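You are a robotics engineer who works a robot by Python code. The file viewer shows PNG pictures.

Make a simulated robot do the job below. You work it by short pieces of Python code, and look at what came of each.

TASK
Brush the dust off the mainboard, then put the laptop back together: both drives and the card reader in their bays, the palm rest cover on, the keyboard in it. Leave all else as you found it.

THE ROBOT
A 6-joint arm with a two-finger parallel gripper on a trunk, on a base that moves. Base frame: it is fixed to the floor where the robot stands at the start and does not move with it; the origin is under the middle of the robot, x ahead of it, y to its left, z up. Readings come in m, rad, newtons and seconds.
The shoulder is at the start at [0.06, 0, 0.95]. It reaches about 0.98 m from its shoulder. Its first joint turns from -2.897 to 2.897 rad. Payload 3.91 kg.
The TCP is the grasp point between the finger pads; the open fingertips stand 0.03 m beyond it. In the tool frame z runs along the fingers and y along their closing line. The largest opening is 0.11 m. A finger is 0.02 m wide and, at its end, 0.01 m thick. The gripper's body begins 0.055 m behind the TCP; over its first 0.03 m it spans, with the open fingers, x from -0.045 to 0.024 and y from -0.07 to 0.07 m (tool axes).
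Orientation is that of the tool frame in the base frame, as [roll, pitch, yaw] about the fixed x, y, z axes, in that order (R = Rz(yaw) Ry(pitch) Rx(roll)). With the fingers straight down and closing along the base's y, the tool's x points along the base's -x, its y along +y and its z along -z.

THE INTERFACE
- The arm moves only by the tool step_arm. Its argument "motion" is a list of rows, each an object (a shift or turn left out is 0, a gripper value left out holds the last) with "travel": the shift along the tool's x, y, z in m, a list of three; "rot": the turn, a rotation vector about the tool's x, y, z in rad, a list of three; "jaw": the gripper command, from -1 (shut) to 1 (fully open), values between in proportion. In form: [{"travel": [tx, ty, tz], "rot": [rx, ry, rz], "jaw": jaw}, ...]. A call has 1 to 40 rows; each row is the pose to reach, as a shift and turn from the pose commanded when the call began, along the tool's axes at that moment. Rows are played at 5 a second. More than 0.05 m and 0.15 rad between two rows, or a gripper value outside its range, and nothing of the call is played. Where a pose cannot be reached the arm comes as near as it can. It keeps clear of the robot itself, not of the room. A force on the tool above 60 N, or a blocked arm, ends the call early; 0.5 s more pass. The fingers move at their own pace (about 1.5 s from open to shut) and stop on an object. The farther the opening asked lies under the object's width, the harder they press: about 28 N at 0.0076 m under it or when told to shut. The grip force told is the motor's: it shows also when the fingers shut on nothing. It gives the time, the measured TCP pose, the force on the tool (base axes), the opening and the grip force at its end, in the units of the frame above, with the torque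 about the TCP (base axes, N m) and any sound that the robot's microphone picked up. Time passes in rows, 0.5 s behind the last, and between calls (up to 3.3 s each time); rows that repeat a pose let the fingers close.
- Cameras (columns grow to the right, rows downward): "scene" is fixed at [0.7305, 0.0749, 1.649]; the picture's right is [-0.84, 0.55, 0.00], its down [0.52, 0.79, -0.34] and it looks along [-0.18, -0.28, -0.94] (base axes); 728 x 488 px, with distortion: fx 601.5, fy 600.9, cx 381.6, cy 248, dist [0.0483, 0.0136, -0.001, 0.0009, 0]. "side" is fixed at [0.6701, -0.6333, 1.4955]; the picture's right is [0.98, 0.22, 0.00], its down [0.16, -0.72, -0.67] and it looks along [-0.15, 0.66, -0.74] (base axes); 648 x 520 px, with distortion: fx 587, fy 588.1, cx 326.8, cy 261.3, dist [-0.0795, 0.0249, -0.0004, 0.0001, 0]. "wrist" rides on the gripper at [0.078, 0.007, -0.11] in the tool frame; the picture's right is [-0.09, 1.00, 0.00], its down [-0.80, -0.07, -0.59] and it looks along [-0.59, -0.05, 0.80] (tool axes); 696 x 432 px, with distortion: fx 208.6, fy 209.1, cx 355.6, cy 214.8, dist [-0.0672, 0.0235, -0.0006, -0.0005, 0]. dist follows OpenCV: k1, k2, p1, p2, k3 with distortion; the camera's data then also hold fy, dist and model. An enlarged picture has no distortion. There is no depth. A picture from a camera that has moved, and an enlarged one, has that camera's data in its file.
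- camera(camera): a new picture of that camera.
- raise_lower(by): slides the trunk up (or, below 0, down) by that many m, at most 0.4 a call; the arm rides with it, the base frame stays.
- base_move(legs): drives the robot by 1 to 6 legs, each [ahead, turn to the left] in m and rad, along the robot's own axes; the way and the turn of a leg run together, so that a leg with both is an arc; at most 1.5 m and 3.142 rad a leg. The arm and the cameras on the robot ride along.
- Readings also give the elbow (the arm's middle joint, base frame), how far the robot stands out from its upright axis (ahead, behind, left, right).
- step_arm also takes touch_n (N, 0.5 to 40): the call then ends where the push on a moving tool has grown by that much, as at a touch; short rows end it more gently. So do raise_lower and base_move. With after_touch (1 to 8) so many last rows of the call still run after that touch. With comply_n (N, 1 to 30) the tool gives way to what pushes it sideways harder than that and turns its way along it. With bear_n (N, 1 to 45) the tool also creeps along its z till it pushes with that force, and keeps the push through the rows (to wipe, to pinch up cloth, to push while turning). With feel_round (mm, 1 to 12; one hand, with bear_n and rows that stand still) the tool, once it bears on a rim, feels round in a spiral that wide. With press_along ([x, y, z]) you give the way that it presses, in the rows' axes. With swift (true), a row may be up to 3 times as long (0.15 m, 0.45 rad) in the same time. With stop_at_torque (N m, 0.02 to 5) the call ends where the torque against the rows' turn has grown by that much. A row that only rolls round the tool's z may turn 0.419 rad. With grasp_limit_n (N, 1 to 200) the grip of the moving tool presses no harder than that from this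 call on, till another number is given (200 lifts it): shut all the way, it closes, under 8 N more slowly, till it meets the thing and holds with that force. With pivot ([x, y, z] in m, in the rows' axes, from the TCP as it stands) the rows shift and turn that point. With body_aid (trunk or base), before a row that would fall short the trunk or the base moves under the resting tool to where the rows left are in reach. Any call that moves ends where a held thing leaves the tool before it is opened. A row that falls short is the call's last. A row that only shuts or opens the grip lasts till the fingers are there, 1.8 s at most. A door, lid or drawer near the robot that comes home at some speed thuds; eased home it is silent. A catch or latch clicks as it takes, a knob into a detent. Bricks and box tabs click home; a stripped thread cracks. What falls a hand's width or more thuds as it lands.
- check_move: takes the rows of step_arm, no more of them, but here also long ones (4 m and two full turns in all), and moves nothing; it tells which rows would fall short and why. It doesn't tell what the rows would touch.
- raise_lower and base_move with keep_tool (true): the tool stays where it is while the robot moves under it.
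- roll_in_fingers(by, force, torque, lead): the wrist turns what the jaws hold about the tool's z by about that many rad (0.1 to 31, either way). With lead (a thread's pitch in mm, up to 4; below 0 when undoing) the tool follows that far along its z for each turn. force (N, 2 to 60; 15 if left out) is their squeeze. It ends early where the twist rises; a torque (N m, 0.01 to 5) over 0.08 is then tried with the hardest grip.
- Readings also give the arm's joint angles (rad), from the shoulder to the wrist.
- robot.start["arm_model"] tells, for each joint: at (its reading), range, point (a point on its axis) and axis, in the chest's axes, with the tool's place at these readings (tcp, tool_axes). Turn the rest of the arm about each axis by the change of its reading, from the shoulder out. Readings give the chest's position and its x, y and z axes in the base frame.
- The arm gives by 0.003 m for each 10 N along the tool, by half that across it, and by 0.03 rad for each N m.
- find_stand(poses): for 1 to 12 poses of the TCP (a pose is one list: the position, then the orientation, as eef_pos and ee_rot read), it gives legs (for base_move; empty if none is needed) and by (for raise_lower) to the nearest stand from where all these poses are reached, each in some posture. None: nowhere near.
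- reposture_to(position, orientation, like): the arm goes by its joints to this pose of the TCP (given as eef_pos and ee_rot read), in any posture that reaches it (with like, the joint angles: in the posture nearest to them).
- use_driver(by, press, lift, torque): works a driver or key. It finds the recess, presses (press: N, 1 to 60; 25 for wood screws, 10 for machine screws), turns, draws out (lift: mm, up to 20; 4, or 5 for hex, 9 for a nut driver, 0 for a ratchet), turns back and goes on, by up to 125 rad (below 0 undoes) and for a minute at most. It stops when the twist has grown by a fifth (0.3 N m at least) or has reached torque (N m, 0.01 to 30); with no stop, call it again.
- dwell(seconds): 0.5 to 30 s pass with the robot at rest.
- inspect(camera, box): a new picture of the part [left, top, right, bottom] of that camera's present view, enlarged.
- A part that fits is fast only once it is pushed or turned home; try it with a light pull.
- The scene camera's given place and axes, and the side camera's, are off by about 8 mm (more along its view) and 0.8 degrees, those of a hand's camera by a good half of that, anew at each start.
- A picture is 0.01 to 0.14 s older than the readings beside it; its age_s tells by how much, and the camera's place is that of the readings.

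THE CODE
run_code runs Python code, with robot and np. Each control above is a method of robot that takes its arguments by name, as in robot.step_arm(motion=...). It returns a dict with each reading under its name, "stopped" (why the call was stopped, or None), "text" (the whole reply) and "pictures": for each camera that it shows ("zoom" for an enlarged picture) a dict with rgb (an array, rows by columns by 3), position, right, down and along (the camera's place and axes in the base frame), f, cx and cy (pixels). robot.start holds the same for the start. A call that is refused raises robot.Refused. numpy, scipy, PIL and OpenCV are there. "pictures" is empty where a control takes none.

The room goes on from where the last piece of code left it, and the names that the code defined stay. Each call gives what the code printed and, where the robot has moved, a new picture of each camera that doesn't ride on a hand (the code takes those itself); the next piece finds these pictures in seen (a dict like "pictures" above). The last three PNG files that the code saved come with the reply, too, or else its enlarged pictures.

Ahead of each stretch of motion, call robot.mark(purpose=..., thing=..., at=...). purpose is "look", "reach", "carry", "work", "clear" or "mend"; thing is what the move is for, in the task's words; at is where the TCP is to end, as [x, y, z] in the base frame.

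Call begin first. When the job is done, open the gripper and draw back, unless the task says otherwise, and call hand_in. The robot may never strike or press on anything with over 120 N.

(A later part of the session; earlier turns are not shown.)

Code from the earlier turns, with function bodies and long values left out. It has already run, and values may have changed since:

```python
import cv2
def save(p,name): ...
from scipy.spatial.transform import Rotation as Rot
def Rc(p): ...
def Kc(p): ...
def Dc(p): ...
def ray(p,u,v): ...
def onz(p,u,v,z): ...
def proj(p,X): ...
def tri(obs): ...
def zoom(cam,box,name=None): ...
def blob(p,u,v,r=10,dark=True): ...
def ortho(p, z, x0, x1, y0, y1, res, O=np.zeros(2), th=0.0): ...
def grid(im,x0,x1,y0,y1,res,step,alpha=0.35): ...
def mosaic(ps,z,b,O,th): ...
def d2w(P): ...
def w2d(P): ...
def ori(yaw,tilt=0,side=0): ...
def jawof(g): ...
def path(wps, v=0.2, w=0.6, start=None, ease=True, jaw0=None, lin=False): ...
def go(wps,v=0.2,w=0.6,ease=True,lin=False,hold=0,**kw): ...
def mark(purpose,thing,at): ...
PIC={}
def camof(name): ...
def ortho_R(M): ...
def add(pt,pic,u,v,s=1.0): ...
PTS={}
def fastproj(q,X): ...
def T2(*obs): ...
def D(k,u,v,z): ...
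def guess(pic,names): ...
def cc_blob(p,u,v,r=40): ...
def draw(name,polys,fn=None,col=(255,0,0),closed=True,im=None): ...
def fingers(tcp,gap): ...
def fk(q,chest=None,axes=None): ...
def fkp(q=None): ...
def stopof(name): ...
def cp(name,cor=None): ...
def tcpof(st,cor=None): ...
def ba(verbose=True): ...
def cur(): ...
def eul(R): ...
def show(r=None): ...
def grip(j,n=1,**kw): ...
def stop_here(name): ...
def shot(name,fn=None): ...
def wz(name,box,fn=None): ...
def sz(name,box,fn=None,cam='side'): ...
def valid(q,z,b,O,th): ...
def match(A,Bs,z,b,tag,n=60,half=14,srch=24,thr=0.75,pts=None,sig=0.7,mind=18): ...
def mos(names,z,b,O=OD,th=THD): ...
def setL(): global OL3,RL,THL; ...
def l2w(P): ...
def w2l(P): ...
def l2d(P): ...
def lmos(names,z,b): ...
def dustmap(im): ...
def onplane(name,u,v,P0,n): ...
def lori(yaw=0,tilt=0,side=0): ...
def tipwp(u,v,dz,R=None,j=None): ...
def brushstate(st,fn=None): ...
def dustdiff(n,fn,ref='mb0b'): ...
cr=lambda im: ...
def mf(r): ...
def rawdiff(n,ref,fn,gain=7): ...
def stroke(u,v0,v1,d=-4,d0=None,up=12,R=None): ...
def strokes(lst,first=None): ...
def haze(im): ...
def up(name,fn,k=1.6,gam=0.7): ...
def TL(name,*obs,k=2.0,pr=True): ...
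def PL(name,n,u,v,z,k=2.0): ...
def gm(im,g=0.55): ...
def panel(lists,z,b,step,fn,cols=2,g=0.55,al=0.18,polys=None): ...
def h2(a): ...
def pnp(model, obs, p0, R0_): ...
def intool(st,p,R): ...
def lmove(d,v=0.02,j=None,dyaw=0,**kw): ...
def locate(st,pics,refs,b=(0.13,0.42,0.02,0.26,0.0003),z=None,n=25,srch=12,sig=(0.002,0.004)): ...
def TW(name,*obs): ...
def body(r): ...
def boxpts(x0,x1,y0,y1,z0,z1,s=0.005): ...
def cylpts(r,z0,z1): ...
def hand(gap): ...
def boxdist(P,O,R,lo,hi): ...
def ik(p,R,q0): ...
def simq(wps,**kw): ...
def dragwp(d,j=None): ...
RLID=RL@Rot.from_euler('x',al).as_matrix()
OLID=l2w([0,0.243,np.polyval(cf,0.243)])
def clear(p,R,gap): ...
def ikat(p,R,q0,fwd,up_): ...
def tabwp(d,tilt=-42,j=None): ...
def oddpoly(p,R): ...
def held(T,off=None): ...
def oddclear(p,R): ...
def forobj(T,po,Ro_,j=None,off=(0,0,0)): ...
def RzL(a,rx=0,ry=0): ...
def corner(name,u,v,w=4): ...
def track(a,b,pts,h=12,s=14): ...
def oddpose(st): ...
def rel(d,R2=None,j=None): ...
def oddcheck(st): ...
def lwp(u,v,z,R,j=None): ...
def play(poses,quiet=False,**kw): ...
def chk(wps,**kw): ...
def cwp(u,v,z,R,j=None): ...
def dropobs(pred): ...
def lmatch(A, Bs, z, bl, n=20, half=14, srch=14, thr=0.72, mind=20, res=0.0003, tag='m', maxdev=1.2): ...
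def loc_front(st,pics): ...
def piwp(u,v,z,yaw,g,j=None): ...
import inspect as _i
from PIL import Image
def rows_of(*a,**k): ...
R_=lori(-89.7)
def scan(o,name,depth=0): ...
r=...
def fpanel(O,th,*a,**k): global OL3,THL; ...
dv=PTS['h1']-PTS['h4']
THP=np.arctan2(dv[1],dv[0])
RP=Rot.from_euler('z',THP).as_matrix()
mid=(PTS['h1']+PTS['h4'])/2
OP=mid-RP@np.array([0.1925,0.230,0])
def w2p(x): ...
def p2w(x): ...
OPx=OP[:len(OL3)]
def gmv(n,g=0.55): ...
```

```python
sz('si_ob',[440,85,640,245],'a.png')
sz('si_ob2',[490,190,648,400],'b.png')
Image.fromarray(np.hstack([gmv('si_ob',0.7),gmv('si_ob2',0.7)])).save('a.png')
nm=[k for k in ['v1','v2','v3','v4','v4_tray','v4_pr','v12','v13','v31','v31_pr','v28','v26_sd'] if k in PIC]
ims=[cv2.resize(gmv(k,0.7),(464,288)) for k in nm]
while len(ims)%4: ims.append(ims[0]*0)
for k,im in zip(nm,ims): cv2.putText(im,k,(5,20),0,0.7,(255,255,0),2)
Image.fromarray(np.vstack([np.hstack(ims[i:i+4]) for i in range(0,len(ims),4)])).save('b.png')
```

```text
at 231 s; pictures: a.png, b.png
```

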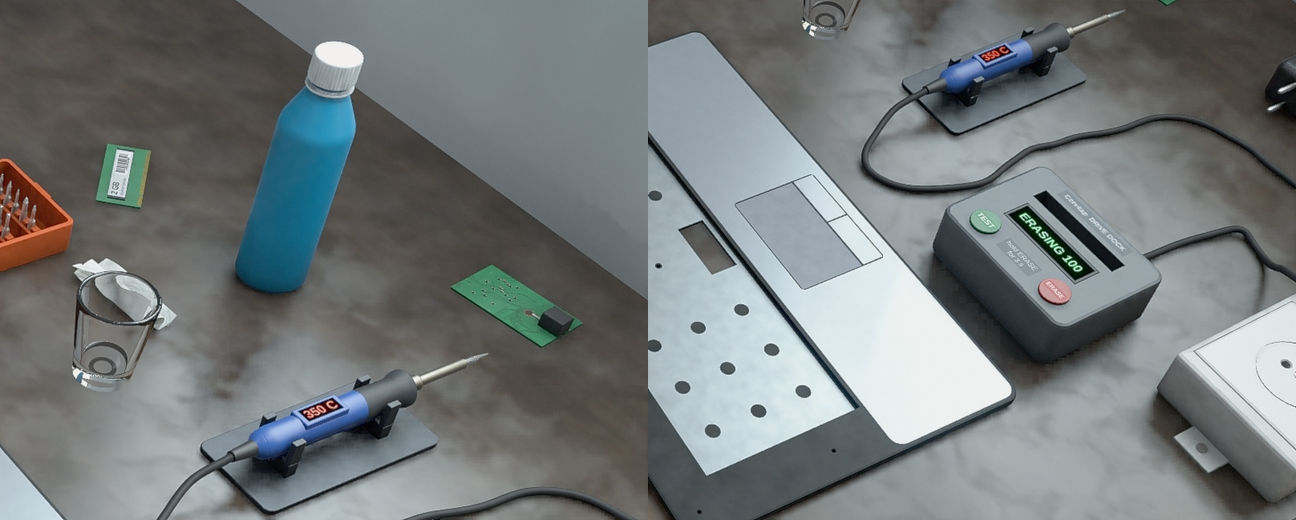

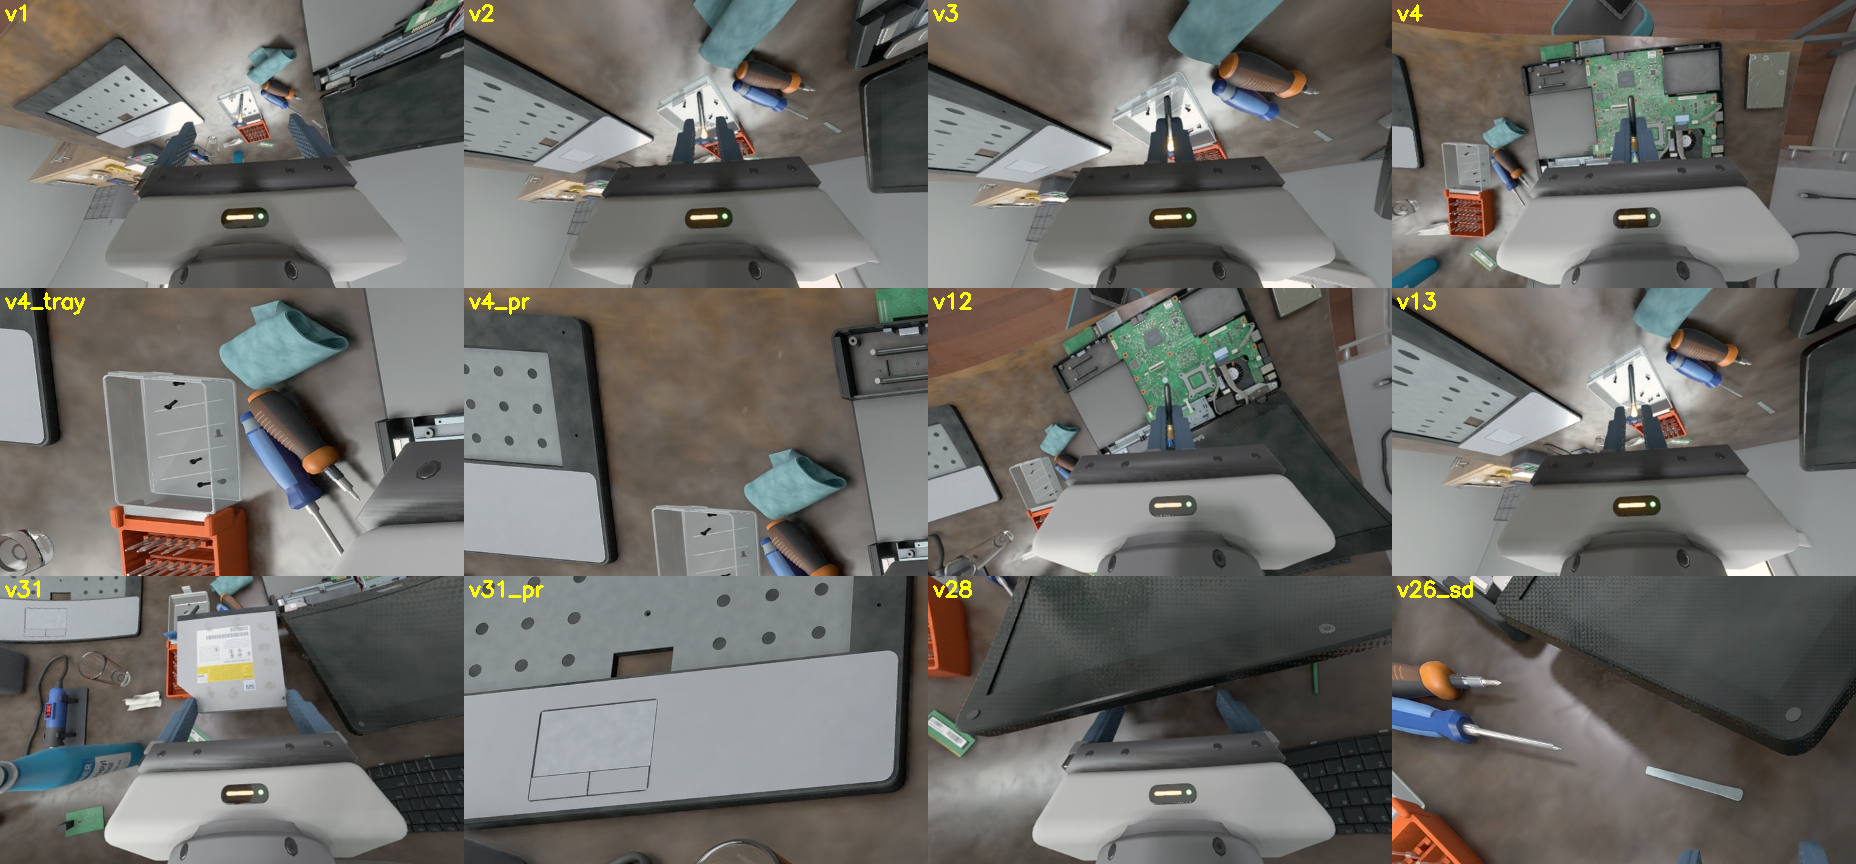

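```python
def vh(n,base,top,zb=0.7512):
    c=cp(n); B=onz(c,base[0],base[1],zb)
    zs=np.linspace(0.75,1.0,251); d=[np.linalg.norm((onz(c,top[0],top[1],z)-B)[:2]) for z in zs]
    i=int(np.argmin(d)); return np.round(w2d(B)*1000), round(zs[i],3), round(d[i]*1000,1)
print('glass',vh('si_ob',(102,368),(118,297)))
print('bottle',vh('si_ob',(272,268),(339,54)))
print('dock',vh('si_ob2',(1038-648,362),(1050-648,323)))
print('ironstand',vh('si_ob',(383,437),(392,403),0.754))
print('bitcase',vh('si_ob',(66,248),(72,222)))
for nm,px,z in [('cable',(866-648,165),0.755),('cable2',(900-648,187),0.755),('cable3',(950-648,190),0.755),('dock c',(950-648,210),0.787),('dock d',(1050-648,323),0.787),('dock e',(1040-648,168),0.787)]:
    print(nm,np.round(w2d(onz(cp('si_ob2'),px[0],px[1],z))*1000), np.round(w2p(onz(cp('si_ob2'),px[0],px[1],z))*1000))
print('iron tip',[np.round(w2d(onz(cp('si_ob'),487,355,z))*1000) for z in (0.78,0.80,0.82)])
G=p2w([0.1925,0.05775,0.782]); print(w2d(G), np.degrees(THP)-(np.degrees(THL)-7.9))
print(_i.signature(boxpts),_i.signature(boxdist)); print(OLID,RLID)
print(r['text'])
```

```text
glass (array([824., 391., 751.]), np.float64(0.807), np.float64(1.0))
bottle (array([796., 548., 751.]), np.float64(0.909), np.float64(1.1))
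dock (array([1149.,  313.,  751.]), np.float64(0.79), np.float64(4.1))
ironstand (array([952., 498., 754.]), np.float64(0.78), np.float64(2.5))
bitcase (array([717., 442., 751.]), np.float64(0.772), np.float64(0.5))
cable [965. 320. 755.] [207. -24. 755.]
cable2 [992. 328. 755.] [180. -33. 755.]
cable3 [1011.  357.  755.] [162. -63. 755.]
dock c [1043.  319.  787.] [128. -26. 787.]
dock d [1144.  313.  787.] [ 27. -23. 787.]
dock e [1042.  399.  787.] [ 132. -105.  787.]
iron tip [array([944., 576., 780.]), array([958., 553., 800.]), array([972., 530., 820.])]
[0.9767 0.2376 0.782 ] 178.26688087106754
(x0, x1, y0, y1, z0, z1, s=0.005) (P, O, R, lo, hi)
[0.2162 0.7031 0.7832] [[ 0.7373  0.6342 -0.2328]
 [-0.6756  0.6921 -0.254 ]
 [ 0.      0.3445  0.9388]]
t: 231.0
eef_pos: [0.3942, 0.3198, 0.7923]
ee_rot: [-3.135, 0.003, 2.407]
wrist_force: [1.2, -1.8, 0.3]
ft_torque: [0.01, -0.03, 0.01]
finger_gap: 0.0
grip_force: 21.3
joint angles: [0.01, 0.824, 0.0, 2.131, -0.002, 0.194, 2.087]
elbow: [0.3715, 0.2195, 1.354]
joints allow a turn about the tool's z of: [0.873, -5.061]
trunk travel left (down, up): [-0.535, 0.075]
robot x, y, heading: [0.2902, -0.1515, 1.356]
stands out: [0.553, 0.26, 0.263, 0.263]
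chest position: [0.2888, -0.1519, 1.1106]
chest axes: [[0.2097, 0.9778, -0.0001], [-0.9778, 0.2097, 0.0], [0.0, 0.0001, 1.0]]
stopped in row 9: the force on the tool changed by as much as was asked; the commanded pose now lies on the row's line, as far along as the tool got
at 231 s; pictures: none, as the robot has not moved
```

```python
YP=np.degrees(THP)-(np.degrees(THL)-7.9)-270
RPG=ori(YP); print(YP, RP.T@RPG)
OFFD=np.array([1.5,-0.5,0.0])
def pwp(u,v,z,R,j=None): return (w2d(p2w(np.array([u,v,z])/1000))-OFFD/1000,R,j)
J=jawof(0.109)
c0=w2d(cur()[0])
w=[(c0+np.array([0.008,0.002,0.008]),R_,-1),(c0+np.array([0.022,0.008,0.045]),R_,-0.9),(np.array([0.68,0.215,0.865]),ori(-85),-0.2),(np.array([0.87,0.245,0.862]),ori(-89.5),0.7),pwp(200,57.75,830,RPG,J),pwp(192.5,57.75,802,RPG,J)]
print(np.round(simq(w)[:,[0,3,4,5,6]],2))
mark('reach','palm rest cover',pwp(192.5,57.75,782,RPG)[0])
if chk(w):
    r=go(w,v=0.2); show(r)
    shot('v60'); wz('v60_a',[200,40,520,230],'a.png'); wz('v60_b',[380,0,680,190],'b.png')
    up('v60','c.png',1.6)
```

```text
-91.73311912893246 [[ 1.  0.  0.]
 [ 0. -1.  0.]
 [ 0.  0. -1.]]
[[0.04 2.17 0.   0.22 2.05]
 [0.17 2.2  0.   0.28 1.95]
 [0.37 2.2  0.   0.31 1.78]
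 [0.55 2.19 0.   0.31 1.62]
 [0.74 2.16 0.   0.33 1.47]
 [0.92 2.11 0.   0.35 1.33]
 [1.06 2.05 0.   0.33 1.21]
 [1.08 2.02 0.   0.28 1.19]
 [1.08 2.02 0.   0.28 1.19]]
every row is in reach
t 234.6 cmd [0.9752 0.2381 0.802 ] [-91.7   0.    0. ] | fk [0.977  0.2349 0.8012] [-91.8  -0.3   0.2] | read [0.976  0.2354 0.7983] 
   F [ 0.1 -0.6 -0.7] T [ 0.01  0.   -0.01] gap 0.1088 grip 0.0 q [1.086, 0.834, 0.0, 2.03, 0.021, 0.276, 1.164] stop: None []
t 234.6 cmd [0.9752 0.2381 0.802 ] [-91.7   0.    0. ] | fk [0.977  0.2349 0.8012] [-91.8  -0.3   0.2] | read [0.976  0.2354 0.7983] 
   F [ 0.1 -0.6 -0.7] T [ 0.01  0.   -0.01] gap 0.1088 grip 0.0 q [1.086, 0.834, 0.0, 2.03, 0.021, 0.276, 1.164] stop: None []
at 235 s; pictures: scene, side, a.png, b.png, c.png
```

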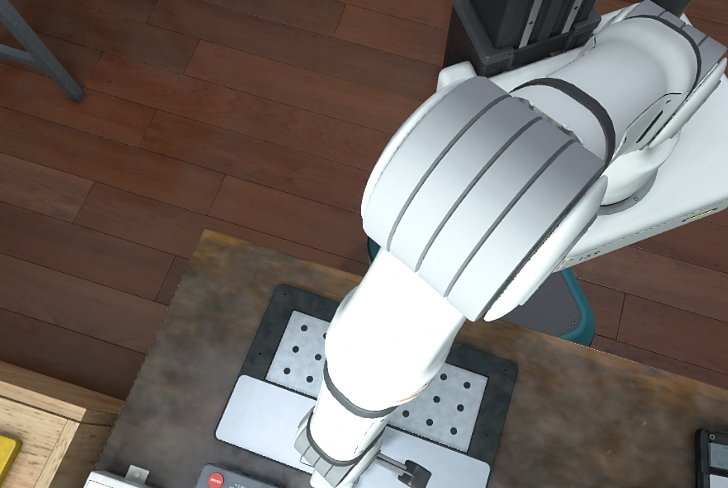

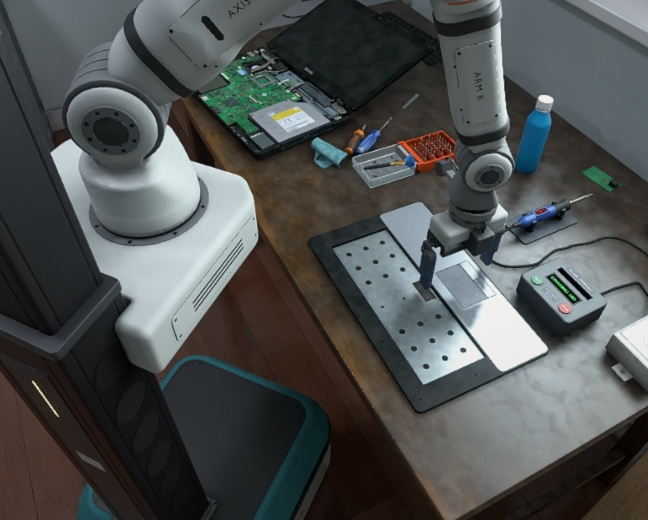

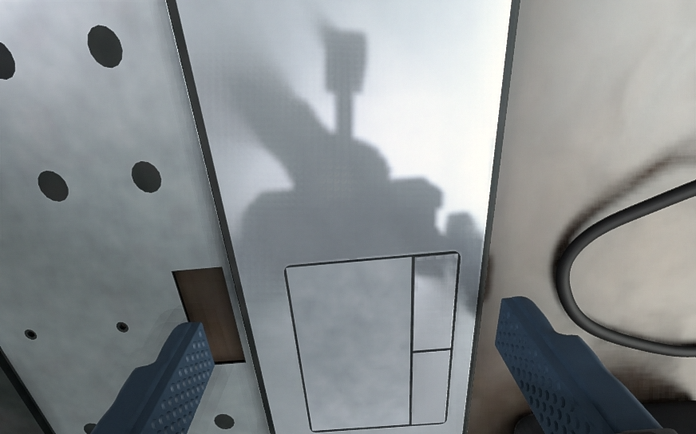

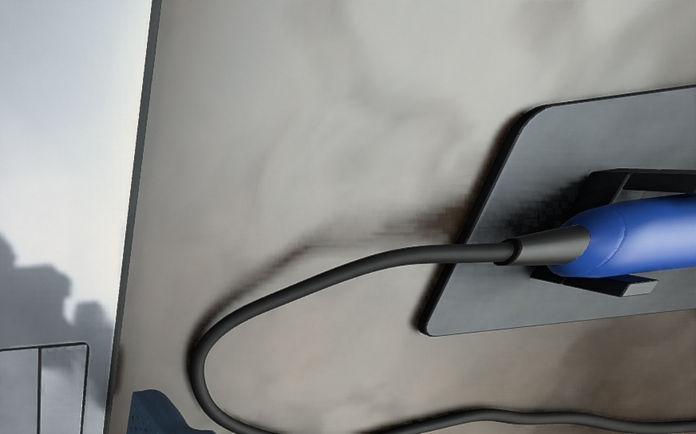

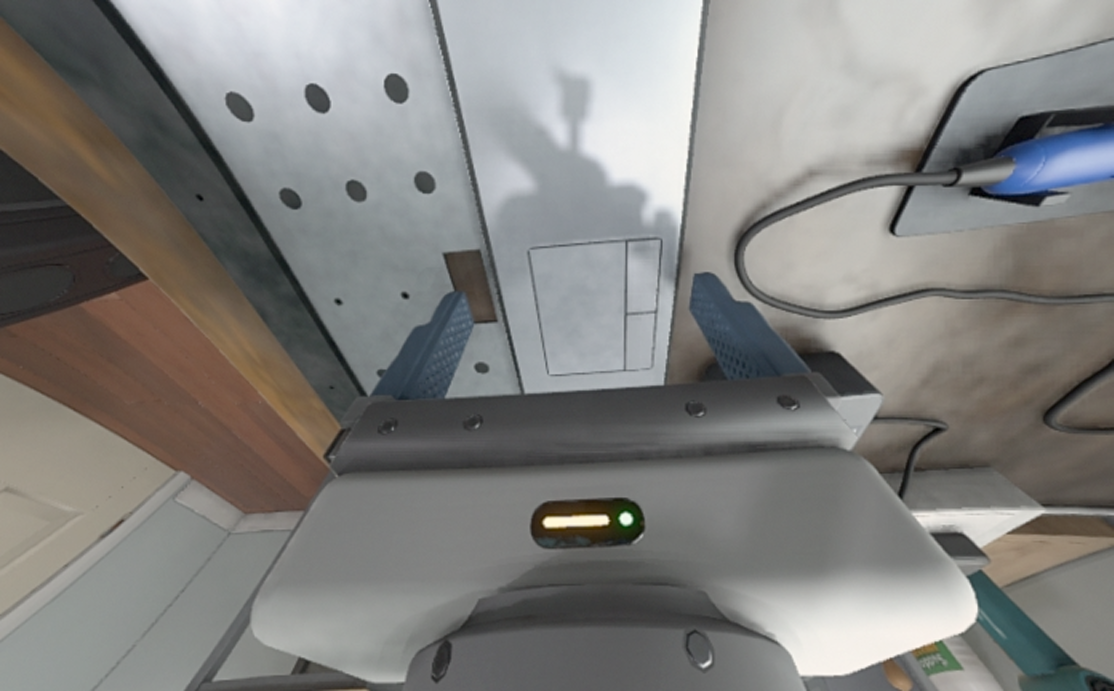

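```python
from scipy.optimize import least_squares
from scipy import ndimage as ndi
def myproj(c,X):
    X=np.atleast_2d(X)-np.array(c['position'])
    x=X@np.array(c['right']); y=X@np.array(c['down']); z=X@np.array(c['along'])
    x=x/z; y=y/z
    d=c.get('dist')
    if d is not None and len(d):
        k1,k2,p1,p2,k3=d; r2=x*x+y*y; f=1+k1*r2+k2*r2**2+k3*r2**3
        x,y=x*f+2*p1*x*y+p2*(r2+2*x*x), y*f+p1*(r2+2*y*y)+2*p2*x*y
    return np.stack([c['f']*x+c['cx'],c.get('fy',c['f'])*y+c['cy']],1),z
for n in ['v60','v60_a','si_p1','sc_p1']:
    c=cp(n); X=onz(c,200,150,0.755); print(n,myproj(c,X)[0], list(c.keys()))
ZP0=0.7512
PRM={}
for i in range(20):
    q=w2p(PTS['H%d'%i]); PRM['H%d'%i]=(np.array([q[0],q[1],0.7548-ZP0]),0.0047 if i not in(9,10) else 0.0022)
for i in range(1,7):
    q=w2p(PTS['h%d'%i]); PRM['h%d'%i]=(np.array([q[0],q[1],0.759-ZP0]),0.0013)
def patch(c,O,R,P0,half,res):
    g=np.arange(-half,half+1e-9,res); U,V=np.meshgrid(g,g)
    X=O+(P0+np.stack([U.ravel(),V.ravel(),0*U.ravel()],1))@R.T
    px,z=myproj(c,X); H,W=c['rgb'].shape[:2]
    if (z<=0).any() or px[:,0].min()<1 or px[:,1].min()<1 or px[:,0].max()>W-2 or px[:,1].max()>H-2: return None,g
    im=cv2.remap(c['rgb'].astype(np.float32).mean(2),px[:,0].reshape(U.shape).astype(np.float32),px[:,1].reshape(U.shape).astype(np.float32),cv2.INTER_CUBIC)
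    return im,g
def findholes(n,O,R,srch=0.005):
    c=cp(n); out=[]
    for k,(P0,rad) in PRM.items():
        res=0.00015; im,g=patch(c,O,R,P0,rad+0.0015+srch,res)
        if im is None: continue
        m=int((rad+0.0015)/res); t=np.arange(-m,m+1)*res; T=np.clip((np.hypot(*np.meshgrid(t,t))-rad)/0.0005+0.5,0,1).astype(np.float32)
        s=cv2.matchTemplate(im,T,cv2.TM_CCOEFF_NORMED); iy,ix=np.unravel_index(s.argmax(),s.shape)
        if s.max()<0.85 or min(ix,iy)<1 or ix>s.shape[1]-2 or iy>s.shape[0]-2: continue
        dx=0.5*(s[iy,ix-1]-s[iy,ix+1])/(s[iy,ix-1]-2*s[iy,ix]+s[iy,ix+1]); dy=0.5*(s[iy-1,ix]-s[iy+1,ix])/(s[iy-1,ix]-2*s[iy,ix]+s[iy+1,ix])
        d=np.array([g[0]+(ix+m+dx)*res,g[0]+(iy+m+dy)*res,0])
        out.append((k,n,myproj(c,O+R@(P0+d))[0][0]))
    return out
def prfit(pics,O,R,srch=0.005,it=2,verbose=True,sigr=0.02):
    for _ in range(it):
        obs=sum([findholes(n,O,R,srch) for n in pics],[])
        cs={n:cp(n) for n in pics}; C0=np.array([0.1925,0.12,0])
        def f(x):
            Rn=Rot.from_rotvec(x[3:]).as_matrix()@R; On=O+R@C0+x[:3]-Rn@C0
            e=[(myproj(cs[n],On+Rn@PRM[k][0])[0][0]-uv)/0.3 for k,n,uv in obs]
            return np.concatenate(e+[x[:3]/0.02,x[3:]/sigr])
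        s=least_squares(f,np.zeros(6),loss='soft_l1',x_scale=1e-3); x=s.x
        Rn=Rot.from_rotvec(x[3:]).as_matrix()@R; O=O+R@C0+x[:3]-Rn@C0; R=Rn; srch=0.002
    if verbose: print(len(obs),'obs rms px',round(float(np.sqrt(np.mean(s.fun[:-6]**2))*0.3),2))
    return O,R
OP3=np.array([OP[0],OP[1],ZP0])
wz('v60_c',[110,10,330,150]); wz('v60_d',[170,120,350,245])
O1,R1=prfit(['v60','v60_a','v60_c','v60_d'],OP3,RP)
p,R=tcpof('v60')
def tcp_in(O,R1,st):
    p,R=tcpof(st); q=R1.T@(p-O); M=R1.T@R@np.diag([1,-1,-1])
    return np.round(q*1000,2), np.round(Rot.from_matrix(M).as_euler('xyz',degrees=True),2)
print(tcp_in(O1,R1,'v60'), tcp_in(OP3,RP,'v60'))
```

```text
v60 [[200. 150.]] ['position', 'right', 'down', 'along', 'f', 'cx', 'cy', 'fy', 'dist', 'model', 'age_s', 'rgb']
v60_a [[200. 150.]] ['position', 'right', 'down', 'along', 'f', 'cx', 'cy', 'age_s', 'rgb']
si_p1 [[200. 150.]] ['position', 'right', 'down', 'along', 'f', 'cx', 'cy', 'age_s', 'rgb']
sc_p1 [[200. 150.]] ['position', 'right', 'down', 'along', 'f', 'cx', 'cy', 'age_s', 'rgb']
26 obs rms px 0.22
(array([190.39,  60.66,  49.8 ]), array([-0.27, -0.3 , -0.05])) (array([192.14,  60.43,  49.99]), array([-0.22, -0.27, -0.04]))
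at 235 s; pictures: 485_zoom.png, 486_zoom.png
```

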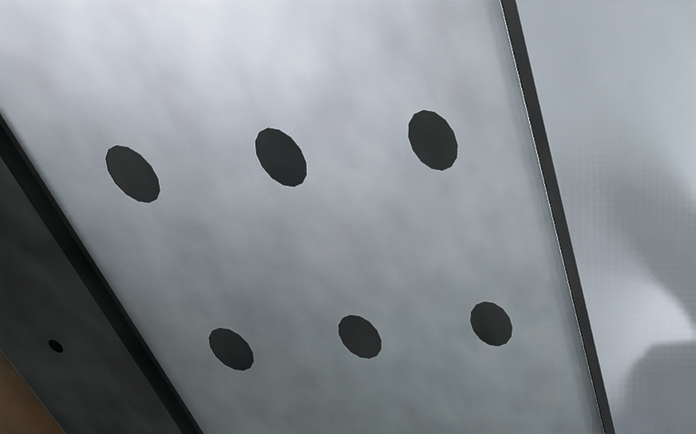

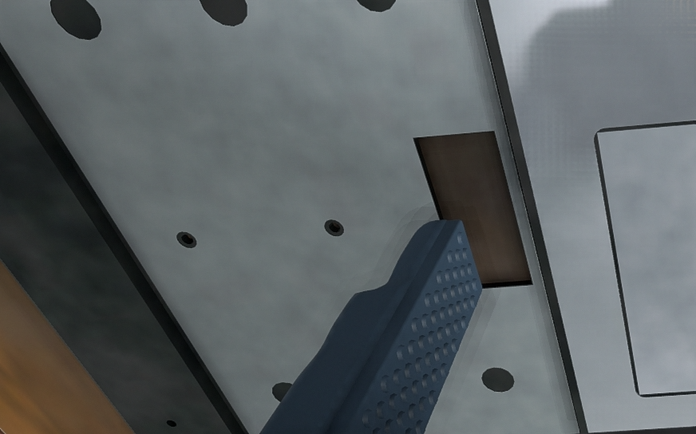

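```python
def rmove(Rf,ds,j=None,v=0.02,R=None,check=True,**kw):
    p,Rc_=cur(); w=[(w2d(p+Rf@np.array(d)/1000),Rc_ if R is None else R,j) for d in ds]
    if check and not chk(w): return None
    return go(w,v=v,**kw)
r=rmove(RP,[(2.0,-2.6,-6),(2.1,-2.7,-18.4)],v=0.025,touch_n=3)
shot('v61'); wz('v61_a',[200,40,520,230],'a.png'); wz('v61_c',[90,10,330,160]); wz('v61_d',[170,120,350,245])
sz('si_61',[400,235,510,320],'b.png')
O1,R1=prfit(['v61','v61_a','v61_c','v61_d'],O1,R1); print(tcp_in(O1,R1,'v61'))
```

```text
every row is in reach
t 236.2 cmd [0.9732 0.2408 0.7836] [-91.7   0.    0. ] | fk [0.9732 0.2391 0.7817] [-91.9  -0.3   0.2] | read [0.9733 0.2381 0.7795] 
   F [-0.4  0.1 -0.7] T [-0.01  0.01 -0.01] gap 0.1088 grip 0.1 q [1.075, 0.883, 0.0, 2.007, 0.023, 0.25, 1.175] stop: None []
21 obs rms px 0.2
(array([194.82,  56.75,  30.14]), array([-0.25, -0.29, -0.03]))
at 236 s; pictures: scene, side, a.png, b.png
```

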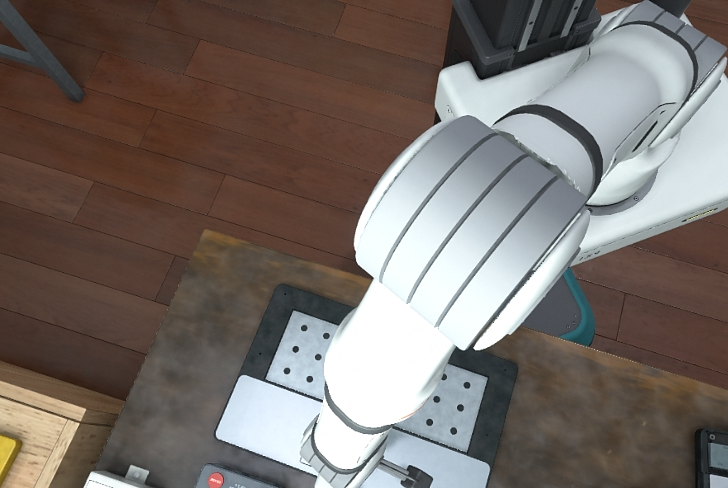

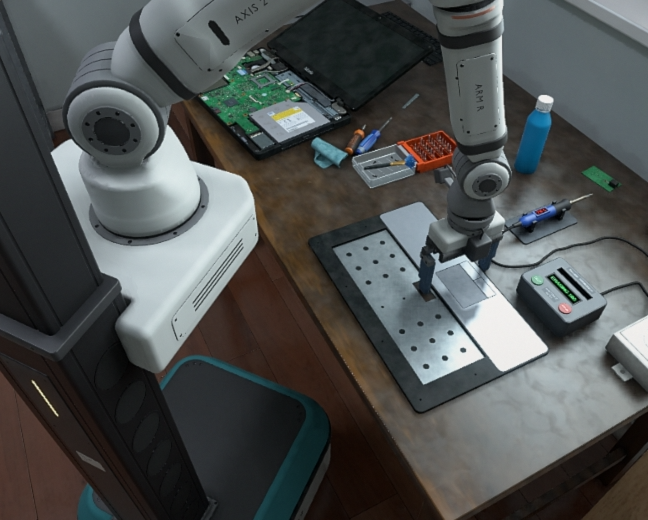

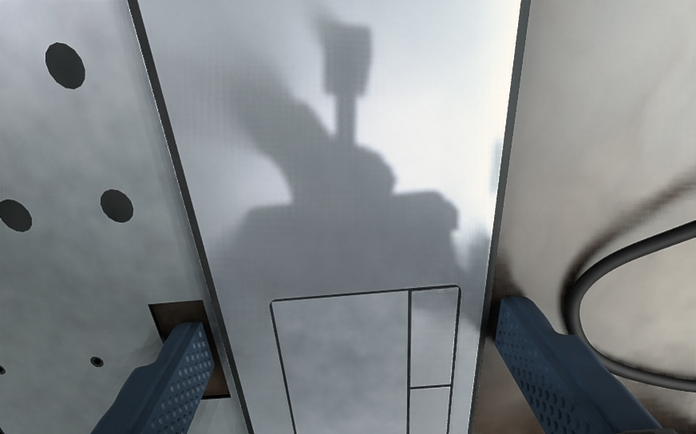

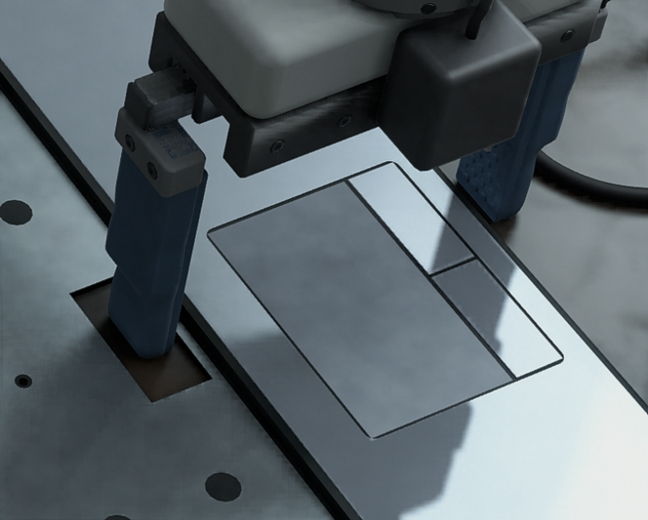

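```python
r=grip(-1); 
shot('v62'); wz('v62_a',[200,40,520,230]); wz('v62_c',[90,10,330,160]); wz('v62_d',[170,120,350,245])
O2,R2=prfit(['v62','v62_a','v62_c','v62_d'],O1,R1); print(tcp_in(O2,R2,'v62'))
gap=r['finger_gap']
if 0.097<gap<0.102:
    mark('carry','palm rest cover',l2d(np.array([0.1946,0.05025,0.80])))
    r=rmove(RP,[(0,0,20)],v=0.04)
    shot('v63'); wz('v63_a',[200,40,520,230],'a.png'); wz('v63_c',[90,10,330,160]); wz('v63_d',[170,120,350,245])
    sz('si_63',[300,185,560,420],'b.png')
    O3,R3=prfit(['v63','v63_a','v63_c','v63_d'],O2+np.array([0,0,0.02]),R2); print(tcp_in(O3,R3,'v63'))
```

```text
t 237.3 cmd [0.9732 0.2408 0.7836] [-91.7   0.    0. ] | fk [0.9731 0.2385 0.7806] [-91.8  -0.3   0.1] | read [0.9736 0.2382 0.7795] 
   F [0.2 0.7 0.5] T [-0.24 -0.06 -0.07] gap 0.1004 grip 28.1 q [1.075, 0.885, 0.0, 2.007, 0.021, 0.25, 1.176] stop: None ['mean force: [0.05, -0.11, 0.54]']
21 obs rms px 0.21
(array([194.65,  57.62,  30.1 ]), array([-0.22, -0.27, -0.04]))
every row is in reach
t 239.0 cmd [0.9732 0.2408 0.8036] [-91.7   0.    0. ] | fk [0.9729 0.239  0.7992] [-91.8  -0.3   0.3] | read [0.9737 0.2392 0.7994] 
   F [ 0.5  0.3 -1.9] T [ 0.11 -0.   -0.03] gap 0.1003 grip 28.0 q [1.075, 0.84, 0.0, 2.023, 0.024, 0.276, 1.173] stop: None []
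20 obs rms px 0.2
(array([194.59,  57.65,  30.08]), array([-0.24, -0.34, -0.04]))
at 239 s; pictures: scene, side, a.png, b.png
```

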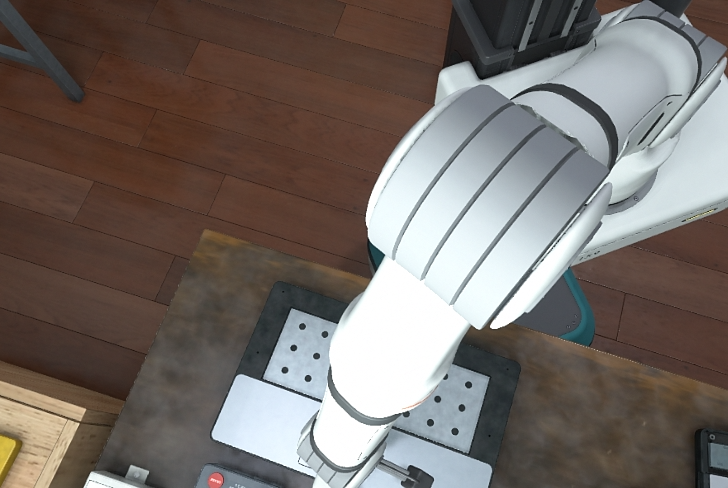

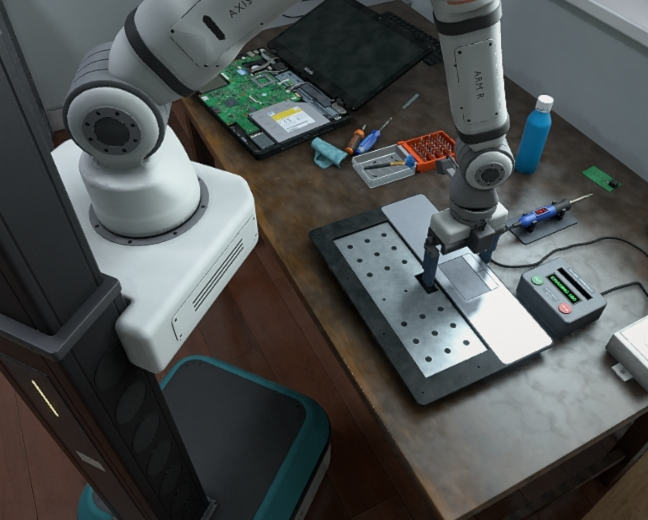

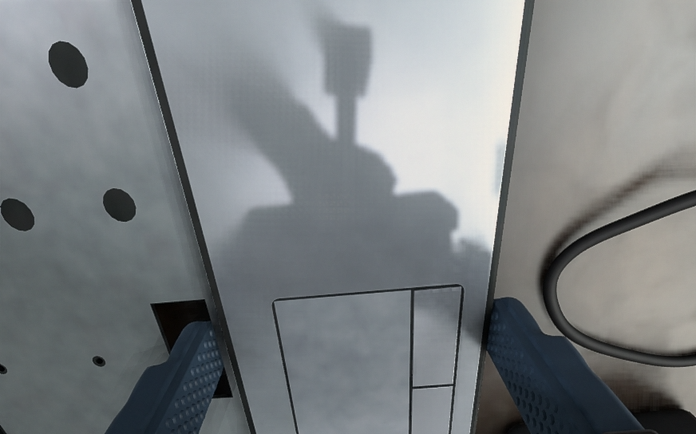

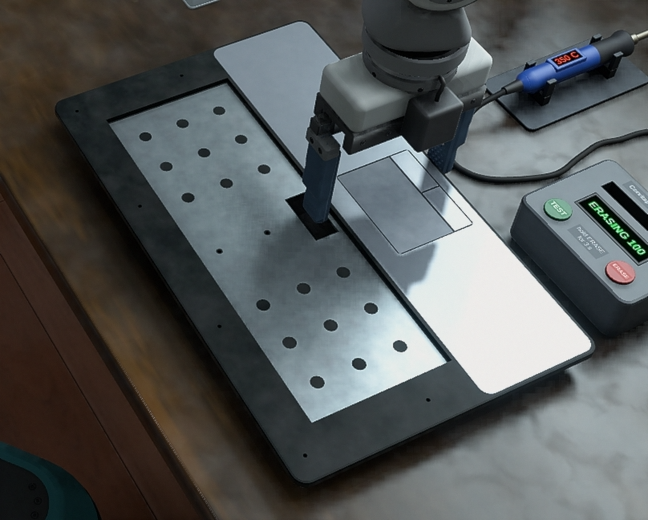

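```python
p,R=tcpof('v63'); TPp=R3.T@(p-O3); TPR=R3.T@R
def forplate(O,Rp,j=None,off=np.zeros(3)):
    return (w2d(O+Rp@TPp-off),Rp@TPR,j)
def plate_of(p,R):
    Rp=R@TPR.T; return p-Rp@TPp,Rp
def seatO(du=0,dv=0,dz=0): return l2w(np.array([-0.2+du,-7.5+dv,770+dz])/1000)
PP=boxpts(0.005,0.380,0.0075,0.2445,0,0.0078,0.01)
PP=PP[(PP[:,2]<0.001)|(PP[:,2]>0.0045)]
CH=np.array(r['chest_position']) if 'chest_position' in r else None
print([k for k in r.keys()])
offw=RL@np.array([2.3,-0.7,-2.0])/1000
def cw(a,b,z,yaw): return (np.array([a,b,z]),ori(yaw),None)
wend=forplate(seatO(0,-5,20),RL,off=offw)
print(wend[0],eul(wend[1]))
w=[cw(0.968,0.240,0.842,-90.5),cw(0.915,0.243,0.872,-72),cw(0.80,0.235,0.874,-35),cw(0.67,0.205,0.874,8),cw(0.53,0.155,0.872,50),cw(0.41,0.105,0.862,84),(wend[0]+np.array([0.008,0.0,0.02]),wend[1],None),wend]
ps=path(w,v=0.16,w=0.55); print(len(ps))
chp=np.array([0.2888,-0.1519,1.1106]); chR=np.array([[0.2097,0.9778,0],[-0.9778,0.2097,0],[0,0,1]]).T
for i,(p,R,j) in enumerate(ps):
    if i%2 and i<len(ps)-1: continue
    O,Rp=plate_of(p,R); X=O+PP@Rp.T; Xd=np.array([w2d(x) for x in X[::3]])
    bot=np.hypot(Xd[:,0]-0.796,Xd[:,1]-0.548).min()-0.028
    gl=np.hypot(Xd[:,0]-0.824,Xd[:,1]-0.391).min()-0.025
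    Xc=(X-chp)@chR; dxy=np.hypot(np.maximum(Xc[:,0]-0.18,0),np.maximum(np.abs(Xc[:,1]-0.0425)-0.18,0)).min()
    Xl=(X-OLID)@RLID; m=(Xl[:,0]>-0.22)&(Xl[:,0]<0.22)&(Xl[:,1]>-0.01)&(Xl[:,1]<0.26)
    print(i,np.round(w2d(p),3),round(eul(R)[0]),'zmin %.3f bottle %.3f glass %.3f chest %.3f'%(X[:,2].min(),bot,gl,dxy),'lid',round(Xl[m,2].min(),3) if m.any() else None)
print(w2l(OLID))
print(np.round(simq(w)[:,[0,3,4,5,6]],2)); print(chk(w,v=0.16,w=0.55))
```

```text
['stopped', 'text', 't', 'eef_pos', 'ee_rot', 'wrist_force', 'ft_torque', 'finger_gap', 'grip_force', 'joint angles', 'elbow', "joints allow a turn about the tool's z of", 'trunk travel left (down, up)', 'robot x, y, heading', 'stands out', 'chest position', 'chest axes', 'pictures']
[0.341  0.0873 0.8221] [97.8566 -0.3385  0.2393]
35
0 [0.973 0.241 0.811] -92 zmin 0.780 bottle 0.225 glass 0.071 chest 0.064 lid None
2 [0.963 0.24  0.85 ] -87 zmin 0.818 bottle 0.237 glass 0.082 chest 0.053 lid None
4 [0.925 0.243 0.871] -75 zmin 0.839 bottle 0.250 glass 0.094 chest 0.028 lid None
6 [0.887 0.242 0.873] -63 zmin 0.842 bottle 0.235 glass 0.086 chest 0.007 lid None
8 [0.848 0.24  0.874] -50 zmin 0.842 bottle 0.193 glass 0.058 chest 0.000 lid None
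10 [0.81  0.236 0.874] -38 zmin 0.843 bottle 0.132 glass 0.009 chest 0.000 lid None
12 [0.772 0.231 0.874] -26 zmin 0.843 bottle 0.097 glass -0.018 chest 0.007 lid None
14 [0.735 0.223 0.874] -13 zmin 0.843 bottle 0.113 glass -0.019 chest 0.018 lid None
16 [0.698 0.213 0.874] -1 zmin 0.843 bottle 0.119 glass -0.017 chest 0.032 lid None
18 [0.66  0.202 0.874] 11 zmin 0.843 bottle 0.096 glass -0.012 chest 0.052 lid None
20 [0.619 0.189 0.874] 24 zmin 0.842 bottle 0.109 glass 0.057 chest 0.076 lid None
22 [0.578 0.174 0.873] 36 zmin 0.842 bottle 0.181 glass 0.115 chest 0.105 lid None
24 [0.536 0.157 0.872] 48 zmin 0.841 bottle 0.250 glass 0.154 chest 0.116 lid None
26 [0.494 0.14  0.87 ] 61 zmin 0.839 bottle 0.289 glass 0.169 chest 0.129 lid 0.064
28 [0.451 0.121 0.867] 73 zmin 0.836 bottle 0.295 glass 0.182 chest 0.151 lid 0.028
30 [0.405 0.103 0.861] 85 zmin 0.830 bottle 0.311 glass 0.229 chest 0.184 lid 0.035
32 [0.351 0.087 0.843] 97 zmin 0.813 bottle 0.358 glass 0.304 chest 0.229 lid 0.032
34 [0.341 0.087 0.822] 98 zmin 0.792 bottle 0.366 glass 0.315 chest 0.236 lid 0.012
[0.     0.243  0.7832]
[[ 1.06  2.05  0.    0.35  1.19]
 [ 1.    2.09  0.    0.38  1.05]
 [ 0.9   2.12  0.    0.37  0.9 ]
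 [ 0.81  2.16 -0.    0.36  0.76]
 [ 0.71  2.18 -0.    0.34  0.62]
 [ 0.61  2.2  -0.    0.33  0.49]
 [ 0.52  2.21 -0.    0.32  0.35]
 [ 0.41  2.22 -0.    0.32  0.22]
 [ 0.3   2.22 -0.    0.32  0.09]
 [ 0.19  2.21 -0.    0.33 -0.03]
 [ 0.07  2.18 -0.    0.34 -0.15]
 [-0.04  2.14 -0.    0.36 -0.27]
 [-0.14  2.08 -0.    0.39 -0.4 ]
 [-0.25  2.   -0.    0.43 -0.54]
 [-0.34  1.86 -0.    0.48 -0.67]
 [-0.36  1.81 -0.    0.47 -0.68]
 [-0.36  1.81 -0.    0.47 -0.68]]
every row is in reach
True
at 239 s; pictures: scene, side
```

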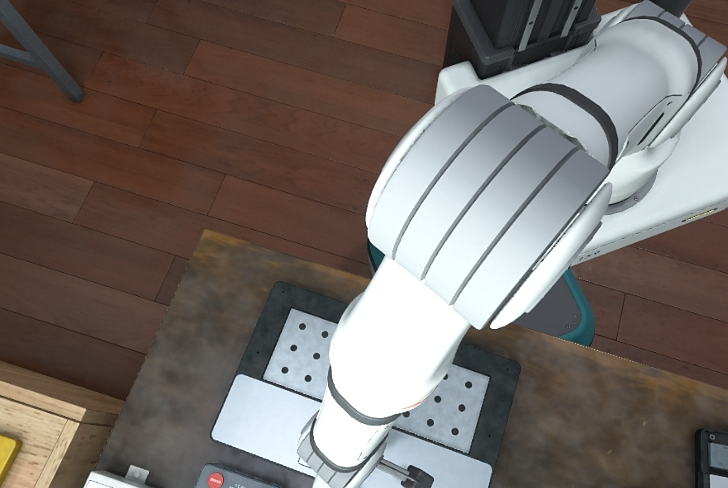

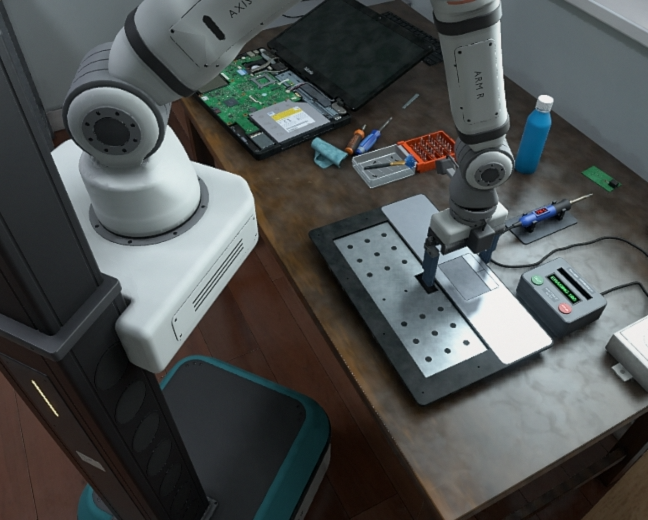

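```python
def report(w,**k):
    ps=path(w,**k); print(len(ps))
    for i,(p,R,j) in enumerate(ps):
        if i%2 and i<len(ps)-1: continue
        O,Rp=plate_of(p,R); X=O+PP@Rp.T; Xd=np.array([w2d(x) for x in X[::3]])
        bot=np.hypot(Xd[:,0]-0.796,Xd[:,1]-0.548).min()-0.028
        gl=np.hypot(Xd[:,0]-0.824,Xd[:,1]-0.391).min()-0.025
        Xc=(X-chp)@chR; dxy=np.hypot(np.maximum(Xc[:,0]-0.18,0),np.maximum(np.abs(Xc[:,1]-0.0425)-0.18,0)).min()
        Xl=(X-OLID)@RLID; m=(Xl[:,0]>-0.02)&(Xl[:,0]<0.40)&(Xl[:,1]>-0.01)&(Xl[:,1]<0.26)
        print(i,np.round(w2d(p),3),round(eul(R)[0]),'zmin %.3f bottle %.3f glass %.3f chest %.3f'%(X[:,2].min(),bot,gl,dxy),'lid',round(Xl[m,2].min(),3) if m.any() else None)
w=[cw(0.970,0.243,0.842,-90.5),cw(0.925,0.268,0.870,-72),cw(0.81,0.270,0.872,-35),cw(0.67,0.220,0.873,8),cw(0.53,0.145,0.873,50),cw(0.41,0.095,0.864,84),(wend[0]+np.array([0.008,-0.002,0.02]),wend[1],None),wend]
report(w,v=0.16,w=0.55)
print(np.round(simq(w)[:,[0,3,4,5,6]],2).T)
```

```text
Traceback (most recent call last):
  File "code136", line 12, in <module>
    report(w,v=0.16,w=0.55)
    ~~~~~~^^^^^^^^^^^^^^^^^
TypeError: report() got multiple values for argument 'w'
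at 239 s; pictures: none, as the robot has not moved
```

```python
def report(wp,**k):
    ps=path(wp,**k); print(len(ps))
    for i,(p,R,j) in enumerate(ps):
        if i%2 and i<len(ps)-1: continue
        O,Rp=plate_of(p,R); X=O+PP@Rp.T; Xd=np.array([w2d(x) for x in X[::3]])
        bot=np.hypot(Xd[:,0]-0.796,Xd[:,1]-0.548).min()-0.028
        gl=np.hypot(Xd[:,0]-0.824,Xd[:,1]-0.391).min()-0.025
        Xc=(X-chp)@chR; dxy=np.hypot(np.maximum(Xc[:,0]-0.18,0),np.maximum(np.abs(Xc[:,1]-0.0425)-0.18,0)).min()
        Xl=(X-OLID)@RLID; m=(Xl[:,0]>-0.02)&(Xl[:,0]<0.40)&(Xl[:,1]>-0.01)&(Xl[:,1]<0.26)
        print(i,np.round(w2d(p),3),round(eul(R)[0]),'zmin %.3f bottle %.3f glass %.3f chest %.3f'%(X[:,2].min(),bot,gl,dxy),'lid',round(Xl[m,2].min(),3) if m.any() else None)
report(w,v=0.16,w=0.55)
print(np.round(simq(w)[:,[0,3,4,5,6]],2).T)
```

```text
35
0 [0.973 0.241 0.811] -92 zmin 0.780 bottle 0.224 glass 0.071 chest 0.064 lid None
2 [0.967 0.246 0.849] -87 zmin 0.818 bottle 0.232 glass 0.077 chest 0.058 lid None
4 [0.934 0.266 0.869] -75 zmin 0.837 bottle 0.230 glass 0.075 chest 0.048 lid None
6 [0.899 0.269 0.871] -63 zmin 0.839 bottle 0.217 glass 0.068 chest 0.025 lid None
8 [0.86  0.27  0.872] -50 zmin 0.840 bottle 0.177 glass 0.042 chest 0.018 lid None
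10 [0.82  0.27  0.872] -38 zmin 0.841 bottle 0.113 glass -0.004 chest 0.029 lid None
12 [0.78  0.266 0.872] -26 zmin 0.841 bottle 0.064 glass -0.020 chest 0.041 lid None
14 [0.74  0.252 0.873] -13 zmin 0.841 bottle 0.083 glass -0.019 chest 0.047 lid None
16 [0.7   0.234 0.873] -1 zmin 0.842 bottle 0.098 glass -0.021 chest 0.053 lid None
18 [0.659 0.215 0.873] 11 zmin 0.842 bottle 0.083 glass -0.016 chest 0.065 lid None
20 [0.619 0.194 0.873] 24 zmin 0.842 bottle 0.106 glass 0.055 chest 0.081 lid 0.042
22 [0.578 0.17  0.873] 36 zmin 0.842 bottle 0.184 glass 0.117 chest 0.103 lid 0.042
24 [0.536 0.148 0.873] 48 zmin 0.842 bottle 0.257 glass 0.161 chest 0.109 lid 0.027
26 [0.494 0.127 0.872] 61 zmin 0.841 bottle 0.300 glass 0.180 chest 0.120 lid 0.028
28 [0.451 0.108 0.869] 73 zmin 0.837 bottle 0.307 glass 0.191 chest 0.141 lid 0.034
30 [0.404 0.094 0.863] 85 zmin 0.832 bottle 0.319 glass 0.234 chest 0.176 lid 0.04
32 [0.35  0.085 0.844] 97 zmin 0.813 bottle 0.360 glass 0.305 chest 0.228 lid 0.032
34 [0.341 0.087 0.822] 98 zmin 0.792 bottle 0.366 glass 0.315 chest 0.236 lid 0.012
[[ 1.07  1.    0.92  0.83  0.73  0.64  0.54  0.43  0.31  0.19  0.06 -0.05 -0.16 -0.26 -0.35 -0.36 -0.36]
 [ 2.04  2.02  2.03  2.06  2.07  2.09  2.13  2.17  2.19  2.2   2.2   2.17  2.11  2.02  1.87  1.81  1.81]
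 [ 0.    0.    0.   -0.   -0.   -0.   -0.   -0.   -0.   -0.   -0.   -0.   -0.   -0.   -0.   -0.   -0.  ]
 [ 0.35  0.42  0.42  0.41  0.4   0.39  0.37  0.35  0.34  0.33  0.33  0.35  0.37  0.42  0.48  0.47  0.47]
 [ 1.19  1.04  0.89  0.75  0.6   0.46  0.33  0.2   0.08 -0.03 -0.14 -0.26 -0.38 -0.52 -0.66 -0.68 -0.68]]
at 239 s; pictures: none, as the robot has not moved
```

```python
w=[cw(0.970,0.243,0.845,-90.5),cw(0.925,0.270,0.878,-72),cw(0.81,0.272,0.882,-35),cw(0.67,0.220,0.882,8),cw(0.53,0.145,0.879,50),cw(0.41,0.095,0.867,84),(wend[0]+np.array([0.008,-0.002,0.02]),wend[1],None),wend]
if chk(w,v=0.16,w=0.52):
    r=go(w,v=0.16,w=0.52)
    shot('v64'); wz('v64_a',[200,40,520,230]); wz('v64_c',[90,10,330,160]); wz('v64_d',[170,120,350,245]); wz('v64_e',[0,30,240,180],'c.png'); up('v64','a.png',1.6)
    sz('si_64',[170,40,360,170],'b.png')
    O4,R4=plate_of(*tcpof('v64'))
    O4,R4=prfit(['v64','v64_a','v64_c','v64_d'],O4,R4); print(tcp_in(O4,R4,'v64'))
    print(w2l(O4)*1000,Rot.from_matrix(RL.T@R4).as_euler('xyz',degrees=True))
```

```text
every row is in reach
t 247.0 cmd [0.341  0.0873 0.8221] [97.9 -0.3  0.2] | fk [0.3403 0.0879 0.823 ] [97.5 -0.1  0.3] | read [0.3401 0.0872 0.822 ] 
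   F [-0.8  0.1 -1.6] T [-0.06 -0.03  0.  ] gap 0.1003 grip 28.2 q [-0.356, 0.864, 0.0, 1.812, 0.007, 0.471, -0.684] stop: None []
21 obs rms px 0.2
(array([194.59,  57.62,  30.05]), array([-0.22, -0.32, -0.02]))
[ -3.5618  -9.9622 793.6925] [-0.1206  0.1851 -0.3527]
at 247 s; pictures: scene, side, c.png, a.png, b.png
```

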